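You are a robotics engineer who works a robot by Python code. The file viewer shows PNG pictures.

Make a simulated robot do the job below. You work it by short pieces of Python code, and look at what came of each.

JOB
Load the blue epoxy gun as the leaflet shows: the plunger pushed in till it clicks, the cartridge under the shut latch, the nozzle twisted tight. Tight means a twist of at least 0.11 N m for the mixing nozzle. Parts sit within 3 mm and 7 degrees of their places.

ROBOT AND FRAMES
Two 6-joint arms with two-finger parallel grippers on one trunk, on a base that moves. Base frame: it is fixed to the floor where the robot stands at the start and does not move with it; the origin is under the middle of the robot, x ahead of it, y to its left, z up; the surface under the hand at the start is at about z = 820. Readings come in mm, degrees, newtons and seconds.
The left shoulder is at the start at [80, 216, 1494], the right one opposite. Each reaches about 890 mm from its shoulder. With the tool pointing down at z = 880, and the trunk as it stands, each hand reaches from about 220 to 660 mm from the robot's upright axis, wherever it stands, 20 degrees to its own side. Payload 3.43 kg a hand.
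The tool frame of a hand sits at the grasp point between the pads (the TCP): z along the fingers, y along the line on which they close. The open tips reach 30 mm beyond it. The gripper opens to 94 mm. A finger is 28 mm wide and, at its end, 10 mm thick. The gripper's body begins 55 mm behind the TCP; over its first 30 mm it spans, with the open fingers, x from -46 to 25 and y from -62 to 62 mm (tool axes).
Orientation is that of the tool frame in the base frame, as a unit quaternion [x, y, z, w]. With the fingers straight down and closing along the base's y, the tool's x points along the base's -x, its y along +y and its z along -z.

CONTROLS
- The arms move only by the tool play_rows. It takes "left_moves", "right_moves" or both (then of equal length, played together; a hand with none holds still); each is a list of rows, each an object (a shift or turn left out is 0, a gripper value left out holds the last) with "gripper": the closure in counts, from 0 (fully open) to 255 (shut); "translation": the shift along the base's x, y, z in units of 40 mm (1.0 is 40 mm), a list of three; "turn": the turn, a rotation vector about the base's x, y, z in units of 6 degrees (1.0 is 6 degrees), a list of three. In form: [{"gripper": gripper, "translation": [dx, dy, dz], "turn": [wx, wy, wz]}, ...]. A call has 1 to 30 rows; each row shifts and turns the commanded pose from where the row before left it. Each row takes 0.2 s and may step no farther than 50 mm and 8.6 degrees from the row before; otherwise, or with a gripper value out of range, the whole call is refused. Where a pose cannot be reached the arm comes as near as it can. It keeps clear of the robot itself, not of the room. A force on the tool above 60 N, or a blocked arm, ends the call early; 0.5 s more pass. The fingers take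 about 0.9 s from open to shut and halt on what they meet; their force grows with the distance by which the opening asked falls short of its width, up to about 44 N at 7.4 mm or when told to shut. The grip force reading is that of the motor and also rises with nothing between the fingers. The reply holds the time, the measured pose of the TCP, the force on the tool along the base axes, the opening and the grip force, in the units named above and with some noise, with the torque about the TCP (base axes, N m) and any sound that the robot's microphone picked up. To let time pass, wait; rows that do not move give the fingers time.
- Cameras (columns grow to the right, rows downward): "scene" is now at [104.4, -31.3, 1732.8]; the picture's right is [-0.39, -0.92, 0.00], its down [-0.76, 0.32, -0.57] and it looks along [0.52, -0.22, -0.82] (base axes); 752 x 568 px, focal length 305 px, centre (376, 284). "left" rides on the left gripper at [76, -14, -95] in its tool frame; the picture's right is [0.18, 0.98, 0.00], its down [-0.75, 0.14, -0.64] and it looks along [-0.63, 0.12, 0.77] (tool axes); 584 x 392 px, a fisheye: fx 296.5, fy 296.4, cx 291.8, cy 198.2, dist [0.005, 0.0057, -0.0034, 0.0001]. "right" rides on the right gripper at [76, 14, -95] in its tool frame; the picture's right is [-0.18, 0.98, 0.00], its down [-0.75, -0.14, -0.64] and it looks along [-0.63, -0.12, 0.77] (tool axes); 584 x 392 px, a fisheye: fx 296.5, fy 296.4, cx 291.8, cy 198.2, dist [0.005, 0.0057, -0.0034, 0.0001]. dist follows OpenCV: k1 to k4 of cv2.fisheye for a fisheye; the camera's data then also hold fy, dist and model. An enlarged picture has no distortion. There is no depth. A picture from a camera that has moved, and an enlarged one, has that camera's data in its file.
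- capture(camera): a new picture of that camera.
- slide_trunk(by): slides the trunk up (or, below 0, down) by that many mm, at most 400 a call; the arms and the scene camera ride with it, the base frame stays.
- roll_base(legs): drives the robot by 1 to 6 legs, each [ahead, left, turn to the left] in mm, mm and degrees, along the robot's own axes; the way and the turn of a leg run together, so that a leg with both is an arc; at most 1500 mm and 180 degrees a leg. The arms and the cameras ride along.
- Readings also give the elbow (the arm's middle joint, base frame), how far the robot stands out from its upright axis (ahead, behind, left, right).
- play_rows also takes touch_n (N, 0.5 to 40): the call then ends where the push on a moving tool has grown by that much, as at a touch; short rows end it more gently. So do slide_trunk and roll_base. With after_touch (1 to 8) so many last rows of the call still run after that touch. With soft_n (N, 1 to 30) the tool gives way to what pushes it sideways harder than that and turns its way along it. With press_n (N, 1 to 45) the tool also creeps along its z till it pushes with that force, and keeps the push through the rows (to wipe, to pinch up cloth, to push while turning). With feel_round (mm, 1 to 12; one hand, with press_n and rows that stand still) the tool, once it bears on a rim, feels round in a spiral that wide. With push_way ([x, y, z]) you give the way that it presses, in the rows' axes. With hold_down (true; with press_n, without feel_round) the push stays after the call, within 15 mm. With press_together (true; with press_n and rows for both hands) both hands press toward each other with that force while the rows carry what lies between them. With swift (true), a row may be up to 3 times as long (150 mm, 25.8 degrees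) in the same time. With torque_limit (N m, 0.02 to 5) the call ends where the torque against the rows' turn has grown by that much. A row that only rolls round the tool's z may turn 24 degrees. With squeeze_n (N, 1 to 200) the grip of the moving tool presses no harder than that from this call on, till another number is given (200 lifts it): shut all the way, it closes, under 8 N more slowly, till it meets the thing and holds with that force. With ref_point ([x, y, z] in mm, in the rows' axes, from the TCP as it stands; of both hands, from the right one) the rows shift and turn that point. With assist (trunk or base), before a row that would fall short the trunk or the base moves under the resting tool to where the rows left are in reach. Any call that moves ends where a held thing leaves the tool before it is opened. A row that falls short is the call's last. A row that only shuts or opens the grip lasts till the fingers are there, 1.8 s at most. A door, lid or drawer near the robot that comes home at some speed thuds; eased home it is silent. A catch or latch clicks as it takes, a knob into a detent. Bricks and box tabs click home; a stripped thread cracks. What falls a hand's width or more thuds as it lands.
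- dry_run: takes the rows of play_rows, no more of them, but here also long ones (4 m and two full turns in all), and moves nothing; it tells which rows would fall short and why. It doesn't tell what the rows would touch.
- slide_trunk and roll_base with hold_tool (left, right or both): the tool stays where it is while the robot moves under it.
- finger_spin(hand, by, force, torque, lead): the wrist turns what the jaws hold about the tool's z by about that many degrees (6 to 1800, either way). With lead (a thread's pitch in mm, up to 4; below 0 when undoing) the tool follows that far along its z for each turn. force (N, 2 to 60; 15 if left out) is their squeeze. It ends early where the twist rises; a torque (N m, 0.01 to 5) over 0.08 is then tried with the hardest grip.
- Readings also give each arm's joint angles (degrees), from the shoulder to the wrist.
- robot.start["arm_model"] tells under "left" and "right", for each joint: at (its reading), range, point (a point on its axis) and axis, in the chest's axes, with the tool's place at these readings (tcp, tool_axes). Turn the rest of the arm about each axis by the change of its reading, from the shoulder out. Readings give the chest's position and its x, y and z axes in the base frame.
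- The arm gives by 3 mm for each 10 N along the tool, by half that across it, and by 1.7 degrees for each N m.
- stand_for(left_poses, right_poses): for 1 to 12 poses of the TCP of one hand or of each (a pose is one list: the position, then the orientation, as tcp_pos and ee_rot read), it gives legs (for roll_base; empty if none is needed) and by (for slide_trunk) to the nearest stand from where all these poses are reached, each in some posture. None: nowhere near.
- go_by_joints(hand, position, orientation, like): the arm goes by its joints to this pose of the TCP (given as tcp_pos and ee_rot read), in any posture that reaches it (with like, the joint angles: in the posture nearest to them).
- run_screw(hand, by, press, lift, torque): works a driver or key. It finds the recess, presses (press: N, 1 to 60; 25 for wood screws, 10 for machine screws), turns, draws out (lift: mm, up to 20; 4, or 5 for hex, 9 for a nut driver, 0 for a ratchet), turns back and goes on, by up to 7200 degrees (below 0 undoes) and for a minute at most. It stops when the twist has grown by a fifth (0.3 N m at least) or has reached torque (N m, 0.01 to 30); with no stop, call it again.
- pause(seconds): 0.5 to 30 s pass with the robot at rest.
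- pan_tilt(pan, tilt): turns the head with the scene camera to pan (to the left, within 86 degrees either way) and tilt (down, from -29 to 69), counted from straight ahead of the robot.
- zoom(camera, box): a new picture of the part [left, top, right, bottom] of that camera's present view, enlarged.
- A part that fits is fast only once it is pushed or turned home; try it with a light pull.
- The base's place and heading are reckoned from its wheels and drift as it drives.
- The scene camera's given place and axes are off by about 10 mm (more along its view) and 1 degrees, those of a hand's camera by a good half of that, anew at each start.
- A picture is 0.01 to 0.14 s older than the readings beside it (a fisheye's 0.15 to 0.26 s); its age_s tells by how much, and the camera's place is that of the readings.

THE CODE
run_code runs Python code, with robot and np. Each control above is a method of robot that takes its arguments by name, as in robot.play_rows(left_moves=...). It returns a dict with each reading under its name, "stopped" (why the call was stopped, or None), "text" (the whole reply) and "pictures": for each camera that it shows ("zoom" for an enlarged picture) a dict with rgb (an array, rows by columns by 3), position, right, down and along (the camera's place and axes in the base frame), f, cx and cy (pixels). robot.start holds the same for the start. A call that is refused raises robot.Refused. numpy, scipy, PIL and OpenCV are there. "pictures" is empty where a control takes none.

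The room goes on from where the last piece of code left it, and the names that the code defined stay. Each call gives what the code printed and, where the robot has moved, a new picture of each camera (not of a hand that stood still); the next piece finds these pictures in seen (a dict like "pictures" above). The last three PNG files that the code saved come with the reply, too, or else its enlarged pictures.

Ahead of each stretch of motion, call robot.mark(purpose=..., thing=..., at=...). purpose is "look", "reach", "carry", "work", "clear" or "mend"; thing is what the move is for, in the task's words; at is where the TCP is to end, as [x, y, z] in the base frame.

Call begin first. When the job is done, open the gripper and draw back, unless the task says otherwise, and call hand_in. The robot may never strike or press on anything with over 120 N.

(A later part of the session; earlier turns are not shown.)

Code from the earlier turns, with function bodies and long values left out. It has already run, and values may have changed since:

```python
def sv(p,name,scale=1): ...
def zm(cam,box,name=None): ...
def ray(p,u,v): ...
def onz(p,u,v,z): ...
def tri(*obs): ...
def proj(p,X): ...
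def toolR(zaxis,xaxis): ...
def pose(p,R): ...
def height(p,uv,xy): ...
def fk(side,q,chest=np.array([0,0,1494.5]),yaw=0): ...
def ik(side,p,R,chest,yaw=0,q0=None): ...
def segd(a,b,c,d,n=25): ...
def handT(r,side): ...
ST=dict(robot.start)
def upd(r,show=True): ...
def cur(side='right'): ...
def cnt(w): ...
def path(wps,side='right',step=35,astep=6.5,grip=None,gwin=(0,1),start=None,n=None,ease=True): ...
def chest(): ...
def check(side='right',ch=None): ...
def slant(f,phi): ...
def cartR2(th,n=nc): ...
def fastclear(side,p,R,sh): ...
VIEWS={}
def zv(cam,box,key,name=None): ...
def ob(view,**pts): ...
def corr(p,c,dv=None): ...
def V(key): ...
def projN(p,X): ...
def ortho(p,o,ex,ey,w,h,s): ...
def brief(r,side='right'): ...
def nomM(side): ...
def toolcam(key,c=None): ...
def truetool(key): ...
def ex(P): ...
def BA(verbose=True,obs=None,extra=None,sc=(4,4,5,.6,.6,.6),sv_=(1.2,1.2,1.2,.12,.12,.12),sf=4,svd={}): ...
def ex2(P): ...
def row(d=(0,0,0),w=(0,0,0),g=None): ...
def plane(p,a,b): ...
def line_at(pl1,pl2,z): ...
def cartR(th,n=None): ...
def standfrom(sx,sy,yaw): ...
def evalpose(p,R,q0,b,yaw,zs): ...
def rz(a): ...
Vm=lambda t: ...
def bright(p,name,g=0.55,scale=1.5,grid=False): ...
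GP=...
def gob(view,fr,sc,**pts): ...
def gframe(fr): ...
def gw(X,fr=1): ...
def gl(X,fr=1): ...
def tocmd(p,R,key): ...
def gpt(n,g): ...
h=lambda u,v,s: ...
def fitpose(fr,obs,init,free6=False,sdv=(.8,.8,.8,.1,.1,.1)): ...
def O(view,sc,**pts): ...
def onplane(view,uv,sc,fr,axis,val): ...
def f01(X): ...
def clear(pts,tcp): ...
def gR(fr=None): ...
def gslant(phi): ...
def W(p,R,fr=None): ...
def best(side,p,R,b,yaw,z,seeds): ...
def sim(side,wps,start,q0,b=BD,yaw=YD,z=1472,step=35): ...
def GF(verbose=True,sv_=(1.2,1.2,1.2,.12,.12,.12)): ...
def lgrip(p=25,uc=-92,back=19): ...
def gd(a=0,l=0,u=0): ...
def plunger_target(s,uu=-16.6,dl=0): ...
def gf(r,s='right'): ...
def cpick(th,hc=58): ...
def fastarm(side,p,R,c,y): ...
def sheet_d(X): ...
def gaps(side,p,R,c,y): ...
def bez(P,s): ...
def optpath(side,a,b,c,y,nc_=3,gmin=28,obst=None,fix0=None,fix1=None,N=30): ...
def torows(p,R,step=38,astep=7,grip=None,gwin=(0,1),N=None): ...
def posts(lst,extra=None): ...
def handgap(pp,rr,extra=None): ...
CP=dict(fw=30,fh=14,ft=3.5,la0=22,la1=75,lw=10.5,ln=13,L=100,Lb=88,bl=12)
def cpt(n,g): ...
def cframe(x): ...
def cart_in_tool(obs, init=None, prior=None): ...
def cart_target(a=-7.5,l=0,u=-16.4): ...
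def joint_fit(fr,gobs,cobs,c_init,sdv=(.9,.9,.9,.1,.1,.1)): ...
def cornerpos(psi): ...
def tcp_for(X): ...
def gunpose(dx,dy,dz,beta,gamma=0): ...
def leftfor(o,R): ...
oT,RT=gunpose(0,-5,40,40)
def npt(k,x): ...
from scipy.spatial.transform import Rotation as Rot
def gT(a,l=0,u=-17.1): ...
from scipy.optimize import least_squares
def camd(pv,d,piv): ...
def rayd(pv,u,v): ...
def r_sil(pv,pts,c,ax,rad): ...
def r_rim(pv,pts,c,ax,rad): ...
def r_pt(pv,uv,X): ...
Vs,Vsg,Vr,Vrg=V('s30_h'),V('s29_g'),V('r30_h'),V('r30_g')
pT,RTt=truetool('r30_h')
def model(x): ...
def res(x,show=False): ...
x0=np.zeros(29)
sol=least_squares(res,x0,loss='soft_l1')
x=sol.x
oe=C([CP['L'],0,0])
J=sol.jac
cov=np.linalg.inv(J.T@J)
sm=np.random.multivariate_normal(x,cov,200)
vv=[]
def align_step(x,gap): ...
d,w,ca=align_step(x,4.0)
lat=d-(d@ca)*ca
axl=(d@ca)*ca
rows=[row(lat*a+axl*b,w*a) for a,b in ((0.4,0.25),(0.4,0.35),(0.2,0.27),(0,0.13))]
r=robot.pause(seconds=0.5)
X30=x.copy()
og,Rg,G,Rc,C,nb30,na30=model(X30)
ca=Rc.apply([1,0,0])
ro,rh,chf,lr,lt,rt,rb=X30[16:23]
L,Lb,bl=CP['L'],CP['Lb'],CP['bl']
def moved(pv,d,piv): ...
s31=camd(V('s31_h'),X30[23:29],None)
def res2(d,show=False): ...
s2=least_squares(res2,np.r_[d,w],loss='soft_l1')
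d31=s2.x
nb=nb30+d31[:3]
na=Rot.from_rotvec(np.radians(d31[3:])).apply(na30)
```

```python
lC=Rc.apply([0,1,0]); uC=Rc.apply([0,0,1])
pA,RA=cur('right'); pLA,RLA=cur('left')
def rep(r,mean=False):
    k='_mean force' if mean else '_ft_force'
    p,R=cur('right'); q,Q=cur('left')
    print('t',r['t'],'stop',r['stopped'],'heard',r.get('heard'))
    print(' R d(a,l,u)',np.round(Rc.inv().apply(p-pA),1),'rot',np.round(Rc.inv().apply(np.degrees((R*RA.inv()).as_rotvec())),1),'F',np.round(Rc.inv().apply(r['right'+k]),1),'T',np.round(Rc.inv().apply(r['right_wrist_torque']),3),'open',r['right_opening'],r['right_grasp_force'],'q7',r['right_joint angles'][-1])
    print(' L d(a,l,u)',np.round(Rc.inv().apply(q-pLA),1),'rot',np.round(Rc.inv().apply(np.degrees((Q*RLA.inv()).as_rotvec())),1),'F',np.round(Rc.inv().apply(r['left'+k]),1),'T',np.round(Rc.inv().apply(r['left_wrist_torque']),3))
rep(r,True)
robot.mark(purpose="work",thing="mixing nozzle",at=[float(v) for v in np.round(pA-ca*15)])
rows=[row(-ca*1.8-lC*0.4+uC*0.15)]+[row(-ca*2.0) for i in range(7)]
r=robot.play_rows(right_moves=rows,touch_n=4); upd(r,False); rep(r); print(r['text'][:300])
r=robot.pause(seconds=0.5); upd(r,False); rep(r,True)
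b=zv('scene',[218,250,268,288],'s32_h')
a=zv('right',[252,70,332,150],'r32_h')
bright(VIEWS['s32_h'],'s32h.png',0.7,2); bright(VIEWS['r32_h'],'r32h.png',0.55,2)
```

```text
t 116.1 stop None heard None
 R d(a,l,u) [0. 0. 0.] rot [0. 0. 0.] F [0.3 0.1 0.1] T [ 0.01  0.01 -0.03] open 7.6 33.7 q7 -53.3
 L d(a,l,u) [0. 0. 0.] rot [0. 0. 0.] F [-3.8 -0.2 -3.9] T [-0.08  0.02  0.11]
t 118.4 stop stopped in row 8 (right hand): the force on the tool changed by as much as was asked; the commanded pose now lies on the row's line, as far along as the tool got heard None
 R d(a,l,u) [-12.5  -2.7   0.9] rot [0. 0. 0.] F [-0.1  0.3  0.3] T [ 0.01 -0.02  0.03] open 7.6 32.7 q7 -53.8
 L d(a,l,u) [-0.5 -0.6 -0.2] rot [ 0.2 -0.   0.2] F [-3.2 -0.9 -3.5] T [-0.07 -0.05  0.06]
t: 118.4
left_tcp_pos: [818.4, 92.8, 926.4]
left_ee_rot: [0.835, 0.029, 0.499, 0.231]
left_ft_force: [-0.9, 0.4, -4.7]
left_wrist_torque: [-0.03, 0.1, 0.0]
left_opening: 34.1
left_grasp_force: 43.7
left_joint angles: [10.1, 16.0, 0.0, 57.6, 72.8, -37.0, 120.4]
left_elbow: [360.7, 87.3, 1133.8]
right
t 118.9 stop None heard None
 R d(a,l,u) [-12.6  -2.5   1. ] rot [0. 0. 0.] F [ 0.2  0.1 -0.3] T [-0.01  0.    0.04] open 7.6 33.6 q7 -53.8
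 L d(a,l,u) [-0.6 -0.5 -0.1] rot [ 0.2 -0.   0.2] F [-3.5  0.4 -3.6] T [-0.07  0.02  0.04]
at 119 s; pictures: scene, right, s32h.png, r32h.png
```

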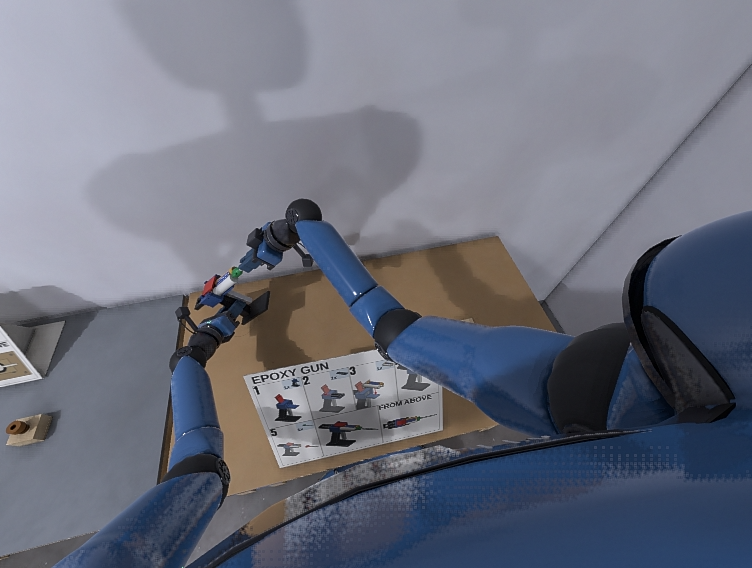

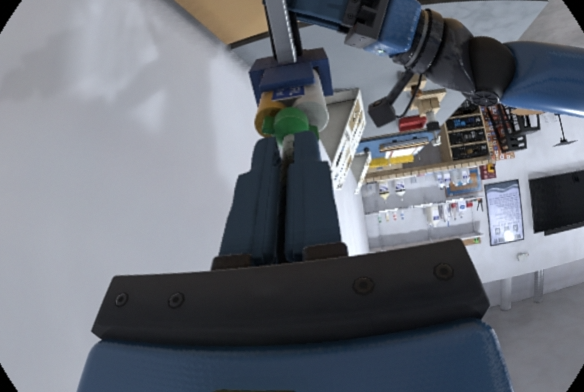

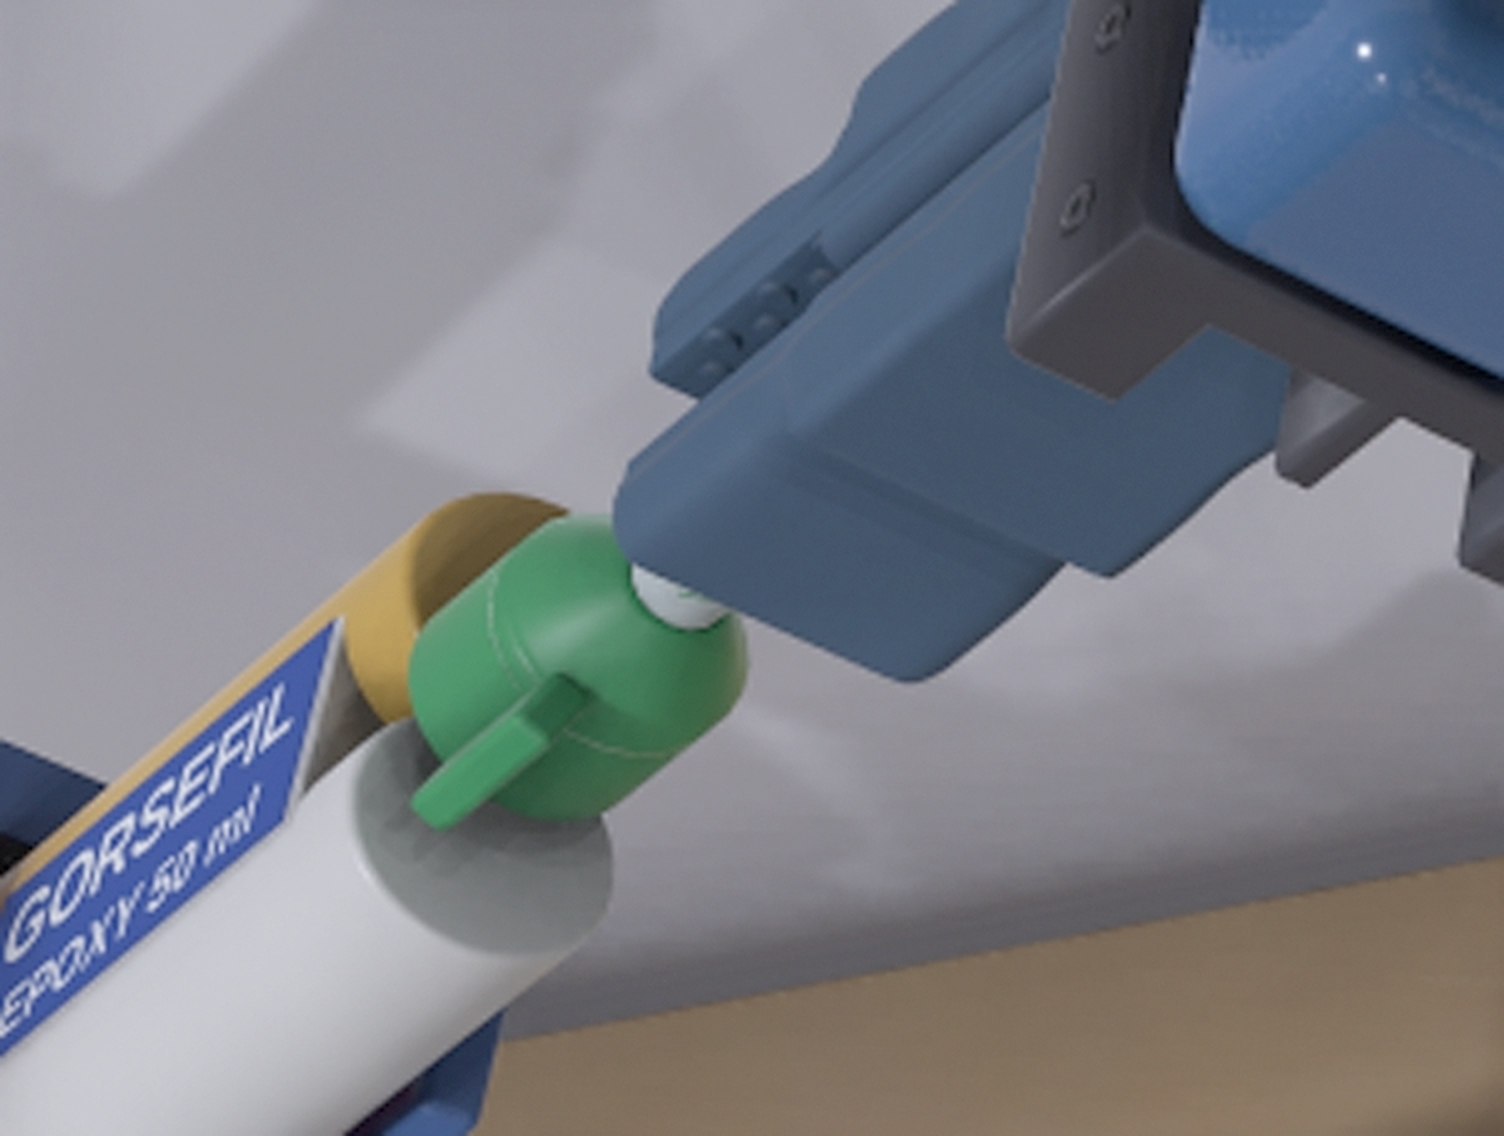

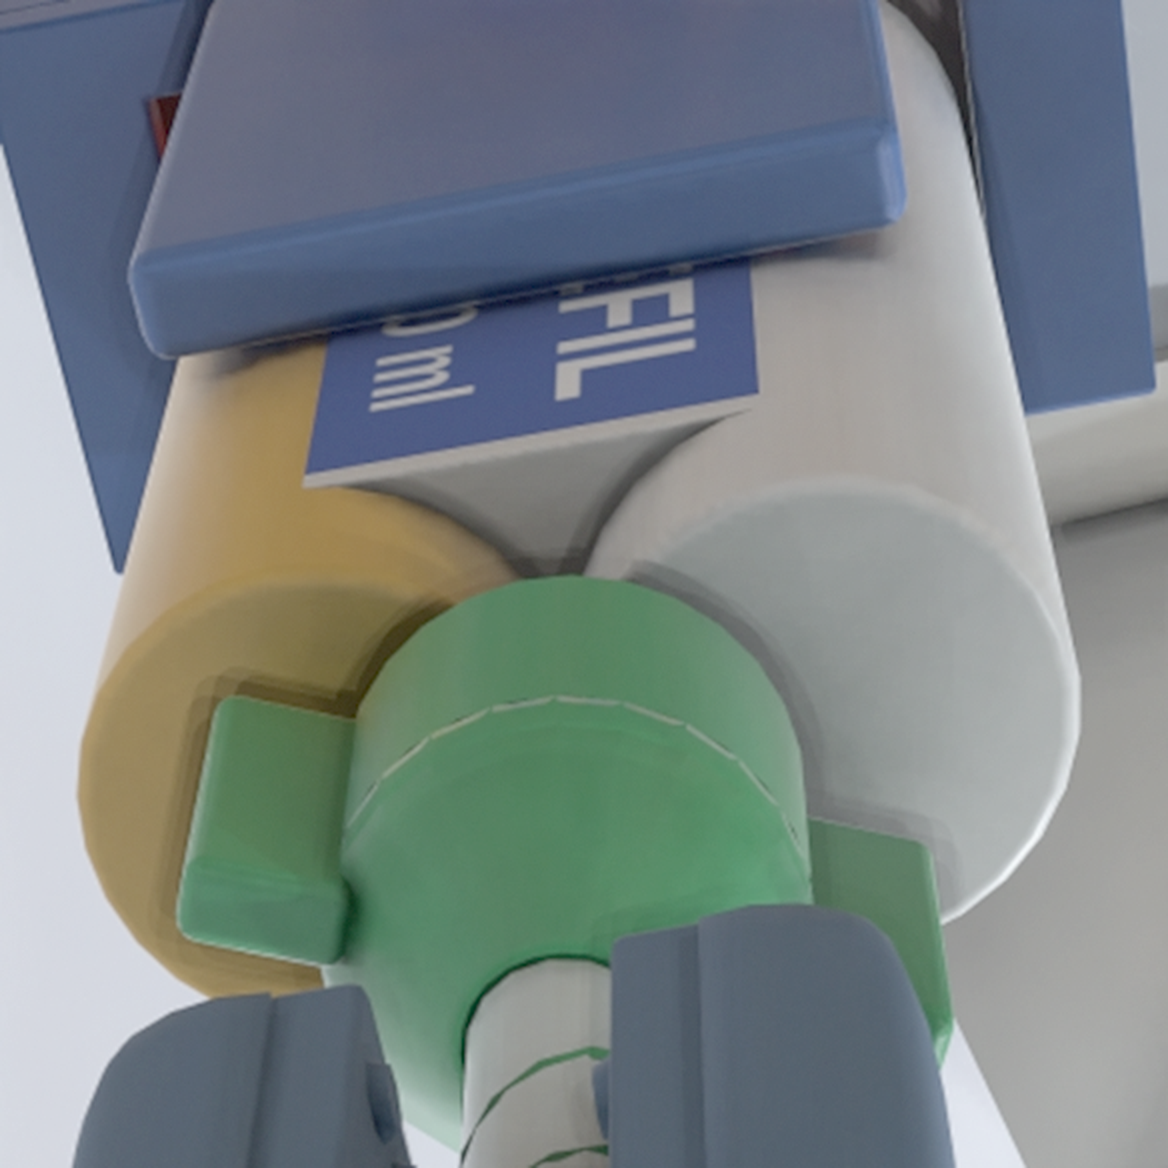

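```python
def res3(d,show=False):
    a=moved(Vr,d,nb30); Rd=Rot.from_rotvec(np.radians(d[3:]))
    nb=nb30+d[:3]; na=Rd.apply(na30); o={}
    o['gr']=sum([r_pt(a,uv,G(gpt(n,GP))) for n,uv in dict(t0n=(1157,388),t0f=(117,574)).items()],[])
    o['yr']=r_rim(a,[(78,790),(100,890),(205,992)],C([Lb-0.5,bl,0]),ca,rb-0.12)
    o['wr']=r_rim(a,[(1080,700),(1040,830),(945,920)],C([Lb-0.5,-bl,0]),ca,rb+0.12)
    o['bsr']=r_sil(a,[(170,380),(105,660)],C([Lb,bl,0]),ca,rb)+r_sil(a,[(975,170),(1060,580)],C([Lb,-bl,0]),ca,rb)
    s=dict(s31); sh=np.array([-9,8.]) # the gun's own shift in the scene picture
    f=lambda pts:[tuple(np.array(q)-sh) for q in pts]
    o['hbs']=r_rim(s,f([(409,672),(442,756),(522,814),(568,822)]),nb,na,rh)
    o['hss']=r_sil(s,f([(431,614),(499,557),(630,798),(724,720)]),nb,na,rh)
    o['hts']=r_rim(s,f([(632,565),(655,613),(694,630),(729,613)]),nb-na*lt,na,rt)
    if show:
        for k,v in o.items(): print(k,np.round(v,2))
    return np.r_[np.concatenate([np.array(v)/0.25 for v in o.values()]),(d[3:]-d31[3:])/0.4]
s3=least_squares(res3,d31+np.r_[-ca*12,0,0,0],loss='soft_l1'); d32=s3.x; res3(d32,True)
nb=nb30+d32[:3]; na=Rot.from_rotvec(np.radians(d32[3:])).apply(na30)
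print('hub base',np.round(Rc.inv().apply(nb-C([L,0,0])),2),'axis',np.round(np.degrees(Rc.inv().apply(na)),2),'gap to barrels',Rc.inv().apply(nb-C([Lb,0,0]))[0])
print(ST["right joints allow a turn about the tool's z of"])
```

```text
gr [-0.29  0.04  0.32 -0.1 ]
yr [-0.1   0.01 -0.03]
wr [-0.17 -0.2   0.12]
bsr [ 0.19 -0.21  0.09 -0.01]
hbs [ 0.04 -0.16  0.04  0.15]
hss [0.36 0.34 0.19 0.04]
hts [ 0.07 -0.05  0.03  0.2 ]
hub base [-9.24 -0.22 -0.17] axis [-57.3   0.2   0.2] gap to barrels 3.519518684640586
[220.0, -110.0]
at 119 s; pictures: none, as the robot has not moved
```

```python
pB,RB=cur('right'); zt=(RB.apply([0,0,1])+RA.apply([0,0,1])); zt/=np.linalg.norm(zt)
print(np.degrees(Rc.inv().apply(zt)))
robot.mark(purpose="work",thing="mixing nozzle",at=[float(v) for v in np.round(pB-ca*3)])
rows=[row(w=zt*6.5) for i in range(30)]
r=robot.play_rows(right_moves=rows,press_n=3,torque_limit=0.14); upd(r,False); rep(r); print(r['text'])
r=robot.pause(seconds=0.5); upd(r,False); rep(r,True)
b=zv('scene',[218,250,268,288],'s33_h')
a=zv('right',[252,70,332,150],'r33_h')
bright(VIEWS['s33_h'],'s33h.png',0.7,2); bright(VIEWS['r33_h'],'r33h.png',0.55,2)
```

```text
[-57.29   0.17   0.34]
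t 125.1 stop stopped in row 27 (right hand): the torque grew by the amount asked; the commanded pose is now the measured one heard None
 R d(a,l,u) [-14.2  -1.8  -1. ] rot [-170.9    1.     1.3] F [ 0.3  1.1 -0.5] T [-0.04  0.04 -0.05] open 7.6 33.9 q7 117.1
 L d(a,l,u) [-1.1 -2.6 -0. ] rot [-0.1 -0.1 -0.2] F [-3.  -1.8 -4.2] T [-0.02  0.07 -0.1 ]
t: 125.1
left_tcp_pos: [816.5, 93.8, 926.2]
left_ee_rot: [0.835, 0.026, 0.498, 0.234]
left_ft_force: [-1.9, 0.0, -5.1]
left_wrist_torque: [0.06, -0.06, -0.09]
left_opening: 34.1
left_grasp_force: 44.1
left_joint angles: [10.4, 16.0, 0.0, 57.5, 73.0, -37.6, 119.9]
left_elbow: [361.0, 84.1, 1131.8]
right_tcp_pos: [813.3, -23.4, 1111.5]
right_ee_rot: [0.662, 0.619, 0.349, -0.237]
right_ft_force: [0.9, -0.8, -0.2]
right_wrist_torque: [0.04, -0.01, -0.06]
right_opening: 7.6
right_grasp_force: 33.9
right_joint angles: [-16.3, 33.1, 0.0, 73.6, 40.2, -76.3, 117.1]
right_elbow: [486.6, -292.4, 1189.8]
right joints allow a turn about the tool's z of: [50.0, -290.0]
trunk travel left (down, up): [-804.0, 36.0]
robot x, y, heading: [170.7, -169.9, 5.9]
stands out: [707.0, 405.0, 361.0, 350.0]
chest position: [174.3, -174.3, 1473.9]
chest axes: [[0.9949, 0.1011, -0.0009], [-0.1011, 0.9949, -0.0002], [0.0008, 0.0003, 1.0]]
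head pan, tilt: [-22.8, 55.4]
stopped in row 27 (right hand): the torque grew by the amount asked; the commanded pose is now the measured one
t 125.6 stop None heard None
 R d(a,l,u) [-14.3  -1.8  -0.9] rot [-170.9    1.3    1.3] F [-0.2  0.6  0.3] T [-0.02 -0.   -0.01] open 7.6 33.2 q7 117.1
 L d(a,l,u) [-1.2 -2.6 -0.1] rot [-0.1 -0.  -0.1] F [-2.8 -0.7 -4.3] T [-0.03  0.08 -0.07]
at 126 s; pictures: scene, right, s33h.png, r33h.png
```

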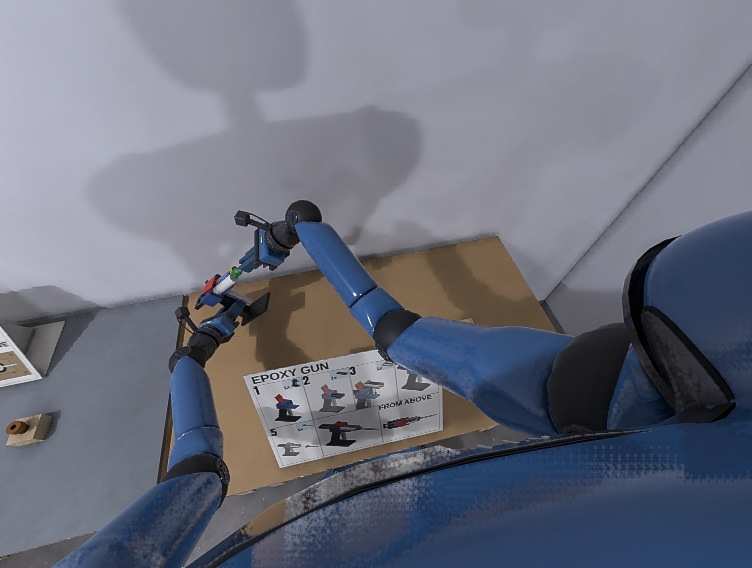

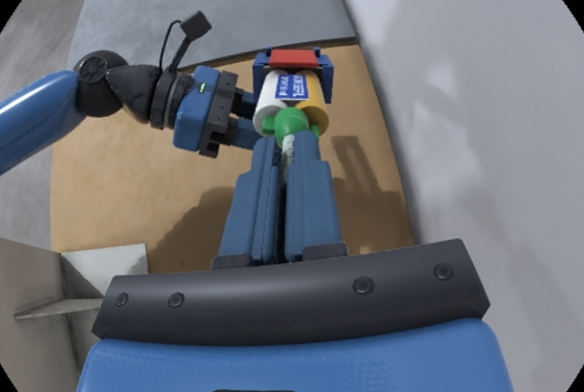

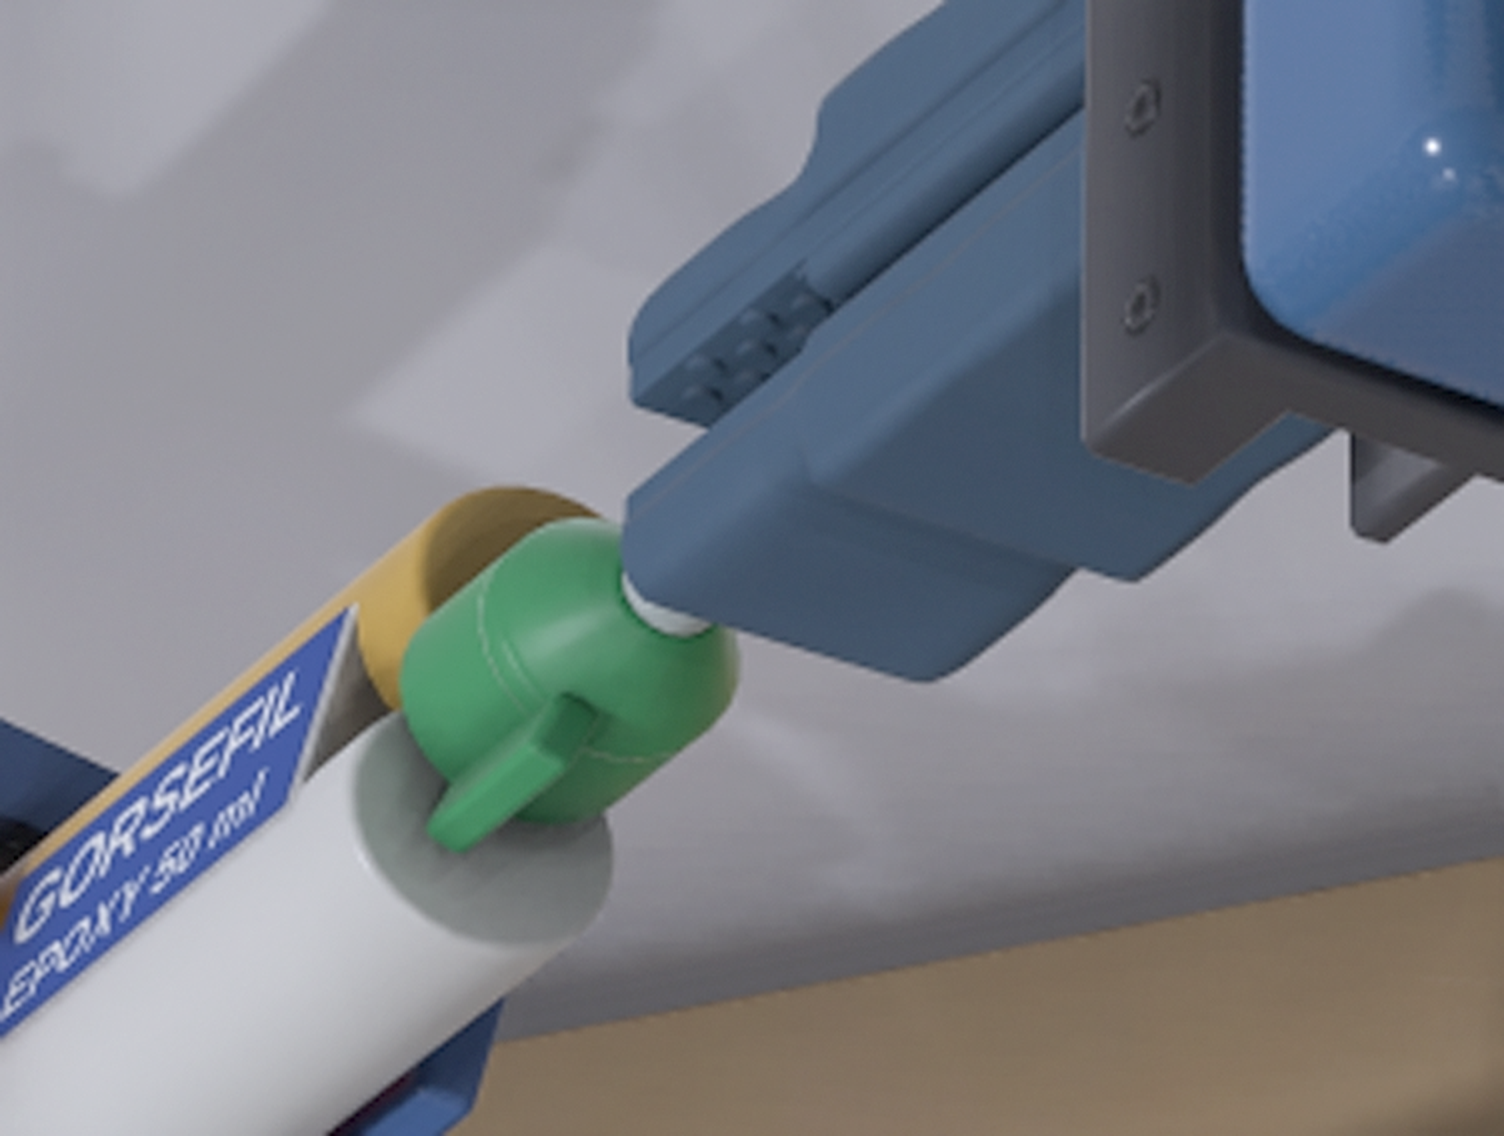

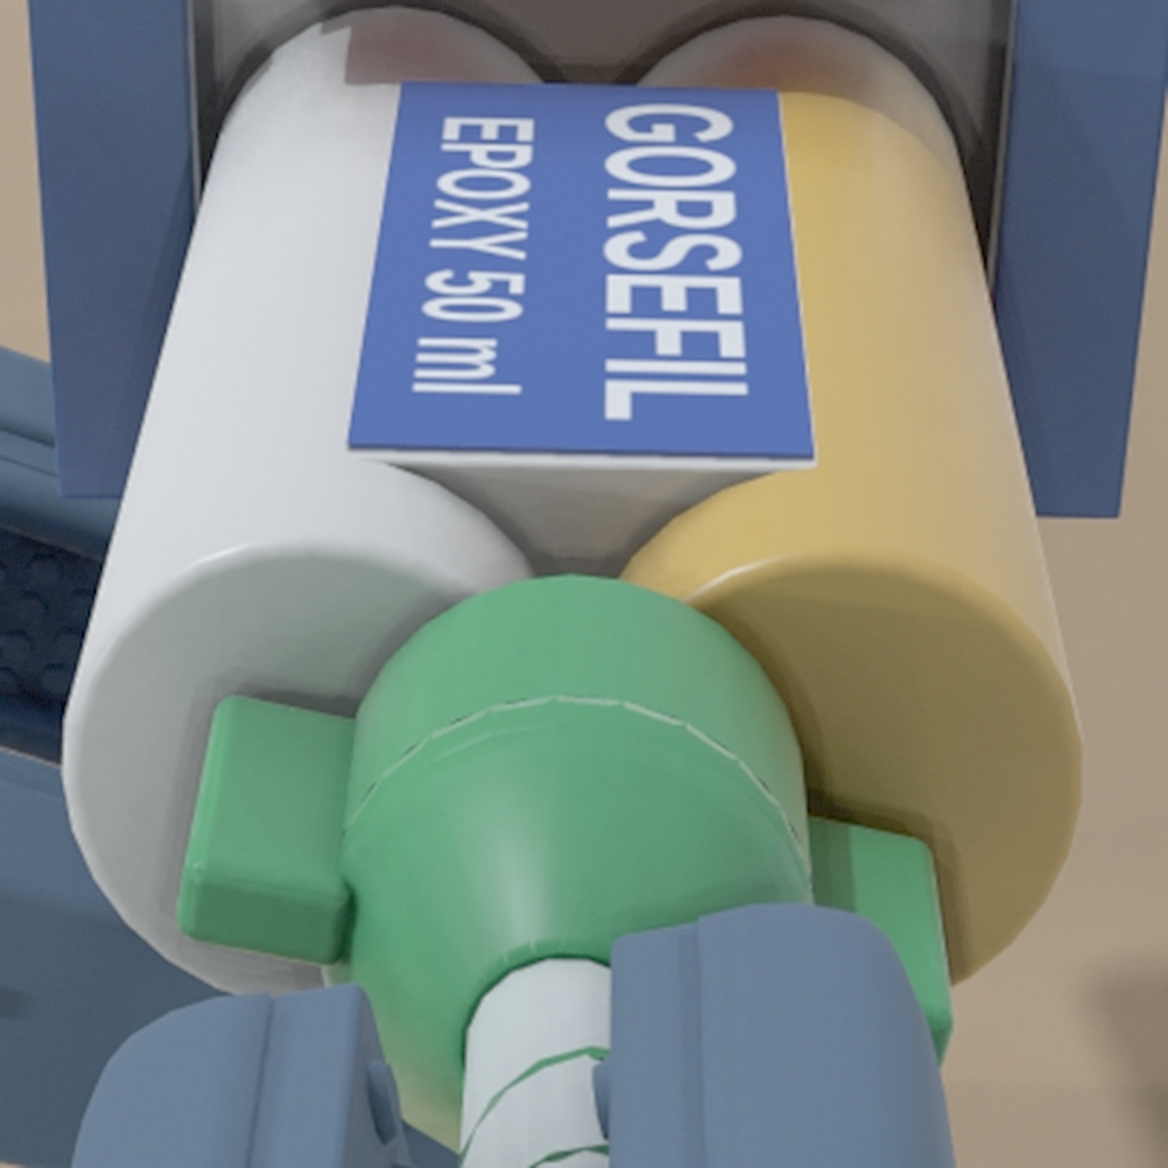

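```python
b=zv('scene',[195,255,275,335],'s33_g')
a=zv('right',[222,30,362,170],'r33_g')
l=robot.capture(camera='left'); 
bright(VIEWS['s33_g'],'s33g.png',0.7,2); bright(VIEWS['r33_g'],'r33g.png',0.55,2)
from PIL import Image
Image.fromarray(l['pictures']['left']['rgb']).resize((1168,784)).save('l33.png')
```

```text
at 126 s; pictures: s33g.png, r33g.png, l33.png
```

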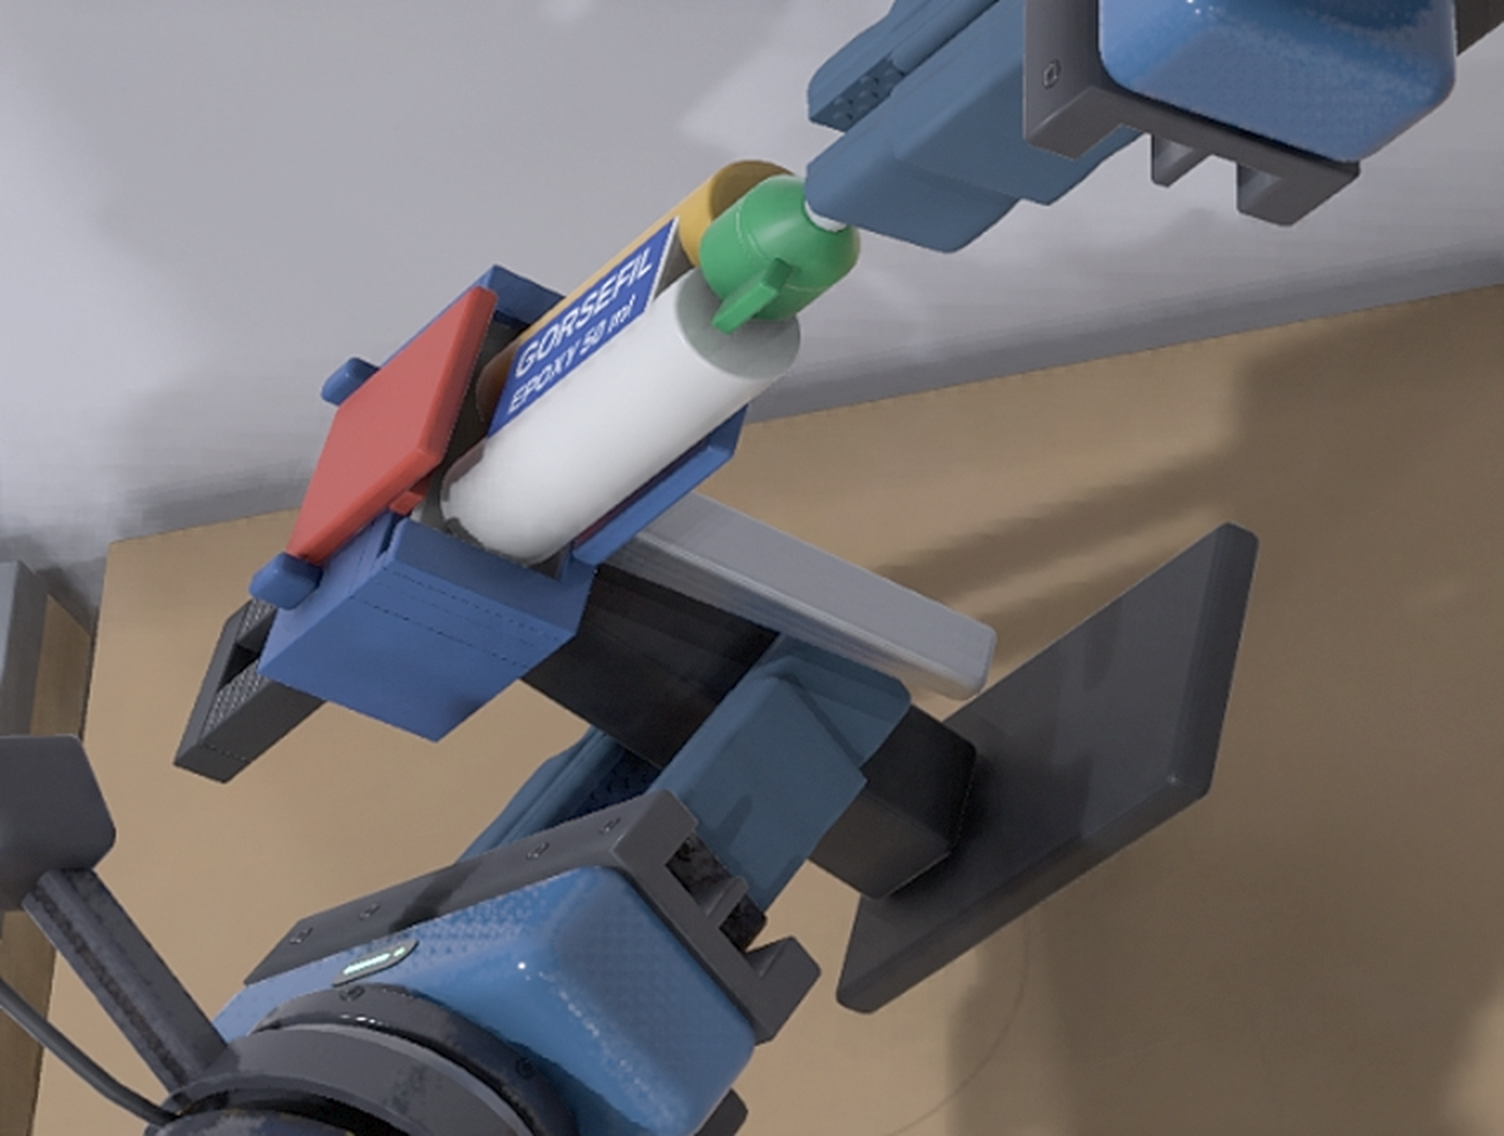

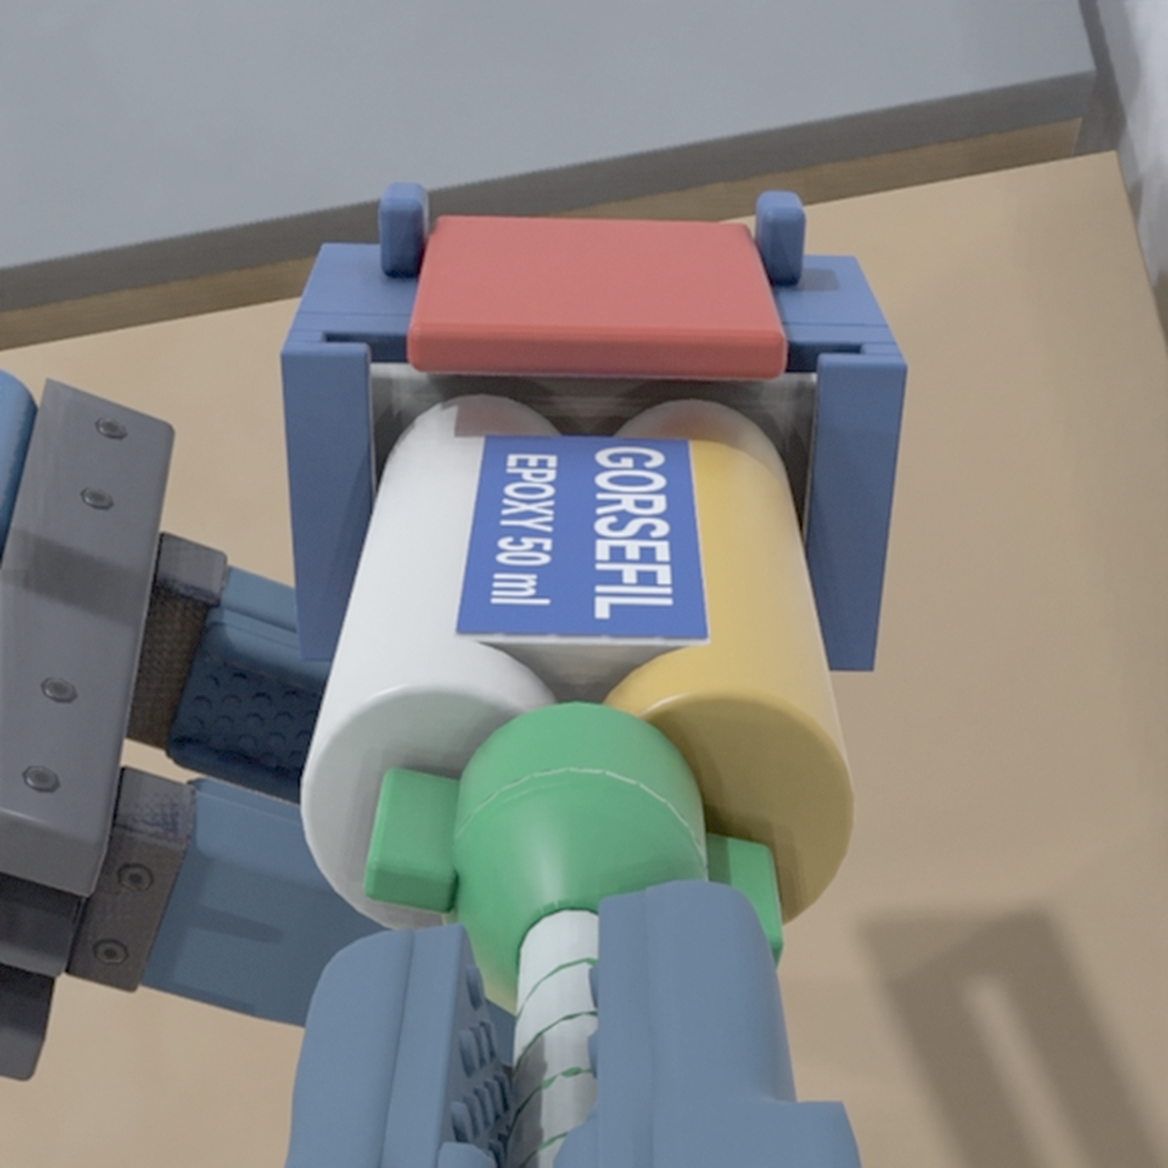

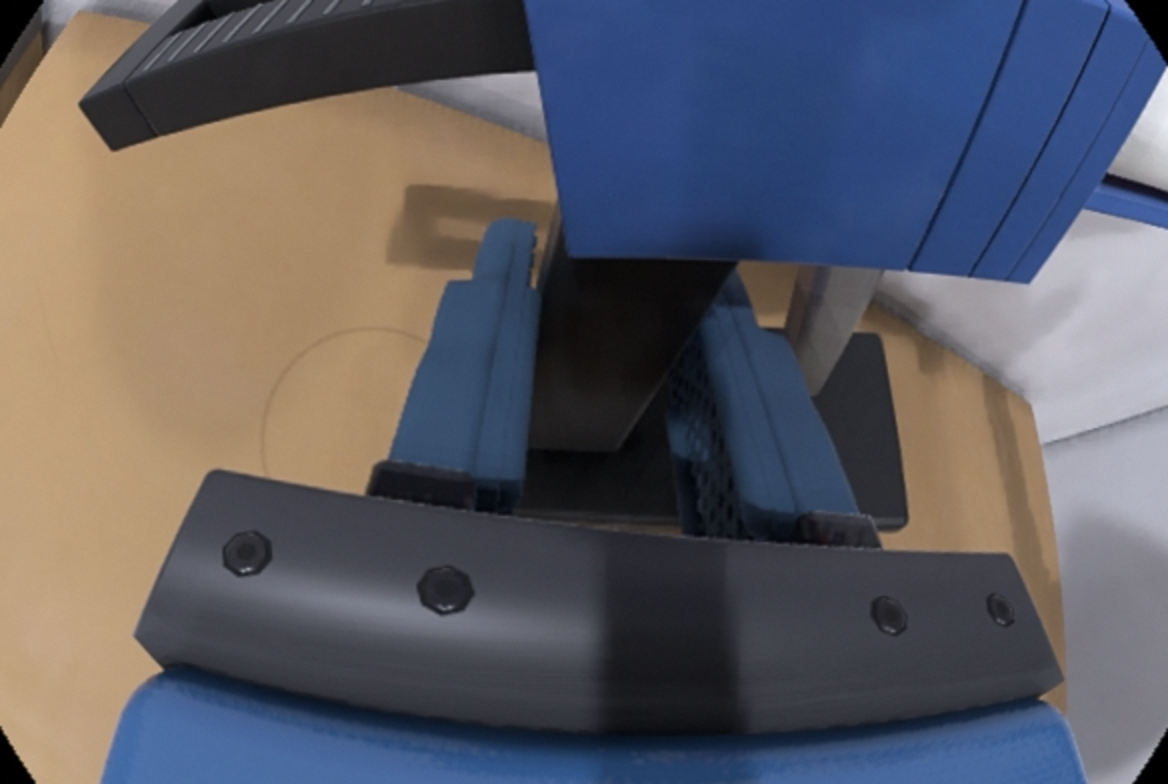

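```python
Vr3,Vrg3=V('r33_h'),V('r33_g'); Vs3=camd(V('s33_h'),X30[23:29],None); Vsg3=camd(V('s33_g'),X30[23:29],None)
pT3,RT3=truetool('r33_h')
def model3(x):
    Rg=Rot.from_rotvec(np.radians(x[3:6]))*RT; og=oT+x[:3]
    G=lambda X:og+Rg.apply(X)
    Rc=Rg*Rot.from_rotvec(np.radians([x[16],x[6],x[7]])); oc=G([-8.4+x[8],x[9],-17.1+x[10]])
    C=lambda X:oc+Rc.apply(X)
    nb=pT3+RT3.apply([x[11],x[12],75.5+x[13]]); na=RT3.apply([np.radians(x[14]),np.radians(x[15]),1.]); na/=np.linalg.norm(na)
    return og,Rg,G,Rc,C,nb,na
def res4(x,show=False):
    og,Rg,G,Rc,C,nb,na=model3(x); ca=Rc.apply([1,0,0]); ds=x[17:23]
    s=camd(Vs3,ds,None); sg=camd(Vsg3,ds,None); a=Vr3; o={}
    o['gr']=sum([r_pt(Vrg3,uv,G(gpt(n,GP))) for n,uv in dict(t0n=(282,352),t0f=(906,365),t4n=(323,244),t4f=(855,257),b0n=(301,660),b0f=(874,670)).items()],[])
    o['gs']=sum([r_pt(sg,uv,G(gpt(n,GP))) for n,uv in dict(t0n=(393,562),b0n=(576,634),b4n=(437,741),t4n=(258,672),t0f=(495,265)).items()],[])
    o['wr']=r_rim(a,[(62,740),(100,880),(220,992)],C([Lb-0.5,-bl,0]),ca,rb)
    o['yr']=r_rim(a,[(1082,770),(1040,905),(960,982)],C([Lb-0.5,bl,0]),ca,rb)
    o['tr']=r_rim(a,[(290,543),(160,600)],C([Lb-0.3,-bl,0]),ca,rb-0.3)+r_rim(a,[(840,555),(990,602)],C([Lb-0.3,bl,0]),ca,rb-0.3)
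    o['bsr']=r_sil(a,[(200,200),(80,680)],C([Lb,-bl,0]),ca,rb)+r_sil(a,[(965,140),(1070,690)],C([Lb,bl,0]),ca,rb)
    o['bss']=r_sil(s,[(560,935),(335,1130)],C([Lb,-bl,0]),ca,rb)+r_sil(s,[(430,522),(200,715)],C([Lb,bl,0]),ca,rb)
    o['ws']=r_rim(s,[(613,860),(590,920),(530,943),(420,912),(357,810)],C([Lb-0.5,-bl,0]),ca,rb)+r_rim(s,[(515,487),(580,505)],C([Lb-0.5,bl,0]),ca,rb)
    o['hbr']=r_rim(a,[(570,575),(480,592),(400,648),(660,590),(740,640),(785,693)],nb,na,rh)
    o['hsr']=r_sil(a,[(345,800),(806,800)],nb,na,rh)
    o['hlr']=r_rim(a,[(560,697),(440,734),(365,799),(690,729),(780,811)],nb-na*lr,na,rh)
    o['htr']=r_rim(a,[(570,958),(500,983),(465,1050)],nb-na*lt,na,rt)
    o['hbs']=r_rim(s,[(401,680),(434,764),(520,819),(560,823)],nb,na,rh)
    o['hss']=r_sil(s,[(423,620),(491,563),(622,802),(716,724)],nb,na,rh)
    o['hts']=r_rim(s,[(623,575),(645,618),(684,636),(712,626)],nb-na*lt,na,rt)
    if show:
        for k,v in o.items(): print(k,np.round(v,2))
    r=[np.array(v)/(0.35 if k in('gr','gs') else 0.2) for k,v in o.items()]
    pri=np.r_[x[:3]/6,x[3:6]/5,x[6:8]/1.0,x[8:11]/1.5,x[16]/2,(x[11:14]-X30[11:14])/0.3,(x[14:16]-X30[14:16])/0.3,ds[:3]/2,ds[3:]/0.2]
    return np.r_[np.concatenate(r),pri]
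x0=np.r_[X30[:16],0,np.zeros(6)]
s4=least_squares(res4,x0,loss='soft_l1'); X33=s4.x; res4(X33,True); print(np.round(X33,2))
og3,Rg3,G3,Rc3,C3,nb3,na3=model3(X33)
print('gun turned by (a,l,u)',np.round(Rg.inv().apply(np.degrees((Rg3*Rg.inv()).as_rotvec())),2))
print('hub base rel. barrels end',np.round(Rc3.inv().apply(nb3-C3([Lb,0,0])),2),'axis',np.round(np.degrees(Rc3.inv().apply(na3)),2))
```

```text
gr [-0.22  0.14 -0.06  0.05  0.19  0.19  0.13 -0.02 -0.05 -0.02 -0.17 -0.03]
gs [ 0.21 -0.38 -0.13 -0.03 -0.09  0.02 -0.    0.08 -0.19 -0.02]
wr [ 0.05 -0.22  0.28]
yr [-0.42 -0.29  0.08]
tr [ 0.57 -0.1   0.37 -0.04]
bsr [ 0.03 -0.14  0.71 -0.42]
bss [-0.93  0.19 -0.08  0.02]
ws [ 0.18 -0.18 -0.82 -0.62 -0.22 -0.36 -0.46]
hbr [-0.04  0.03  0.04 -0.01  0.01  0.17]
hsr [-0.1  0. ]
hlr [ 0.03 -0.05  0.06 -0.09 -0.09]
htr [-0.1  -0.12  0.06]
hbs [ 0.05  0.07  0.01 -0.02]
hss [0.23 0.29 0.31 0.05]
hts [ 0.11 -0.02  0.04  0.02]
[ 1.21  0.34 -0.25  0.69  2.75 -1.29 -0.09 -0.43  1.02 -0.59 -0.03 -0.01 -0.19 -1.61  0.32 -0.07  0.57 -2.32 -0.59  0.25  0.22 -0.05 -0.23]
gun turned by (a,l,u) [-2.44  0.56  0.44]
hub base rel. barrels end [ 0.58 -0.08  0.05] axis [-57.29   0.31   0.15]
at 126 s; pictures: none, as the robot has not moved
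```

```python
pC,RC_=cur('right'); zt=RC_.apply([0,0,1])
robot.mark(purpose="work",thing="mixing nozzle",at=[float(v) for v in np.round(pC)])
rows=[row(w=zt*0.45) for i in range(30)]
r=robot.play_rows(right_moves=rows,torque_limit=0.17); upd(r,False); rep(r)
r=robot.pause(seconds=0.5); upd(r,False); rep(r,True)
b=zv('scene',[195,255,275,335],'s34_g')
a=zv('right',[222,30,362,170],'r34_g')
bright(VIEWS['s34_g'],'s34g.png',0.7,2); bright(VIEWS['r34_g'],'r34g.png',0.55,2)
```

```text
t 130.2 stop stopped in row 13 (right hand): the torque grew by the amount asked; the commanded pose is now the measured one heard None
 R d(a,l,u) [-14.3  -1.9  -1.3] rot [-176.3    1.7    1.8] F [0.7 0.2 0.7] T [0.14 0.11 0.03] open 7.6 33.7 q7 122.5
 L d(a,l,u) [-0.5 -2.4  0.8] rot [-0.4 -0.  -0.2] F [-4.3 -0.9 -4.5] T [-0.14  0.09 -0.17]
t 130.8 stop None heard None
 R d(a,l,u) [-14.3  -1.8  -1.4] rot [-176.3    1.7    1.8] F [0.9 0.9 0.8] T [0.16 0.11 0.06] open 7.6 33.1 q7 122.5
 L d(a,l,u) [-0.5 -2.4  0.8] rot [-0.4 -0.  -0.2] F [-4.1 -0.8 -4.9] T [-0.17  0.09 -0.15]
at 131 s; pictures: scene, right, s34g.png, r34g.png
```

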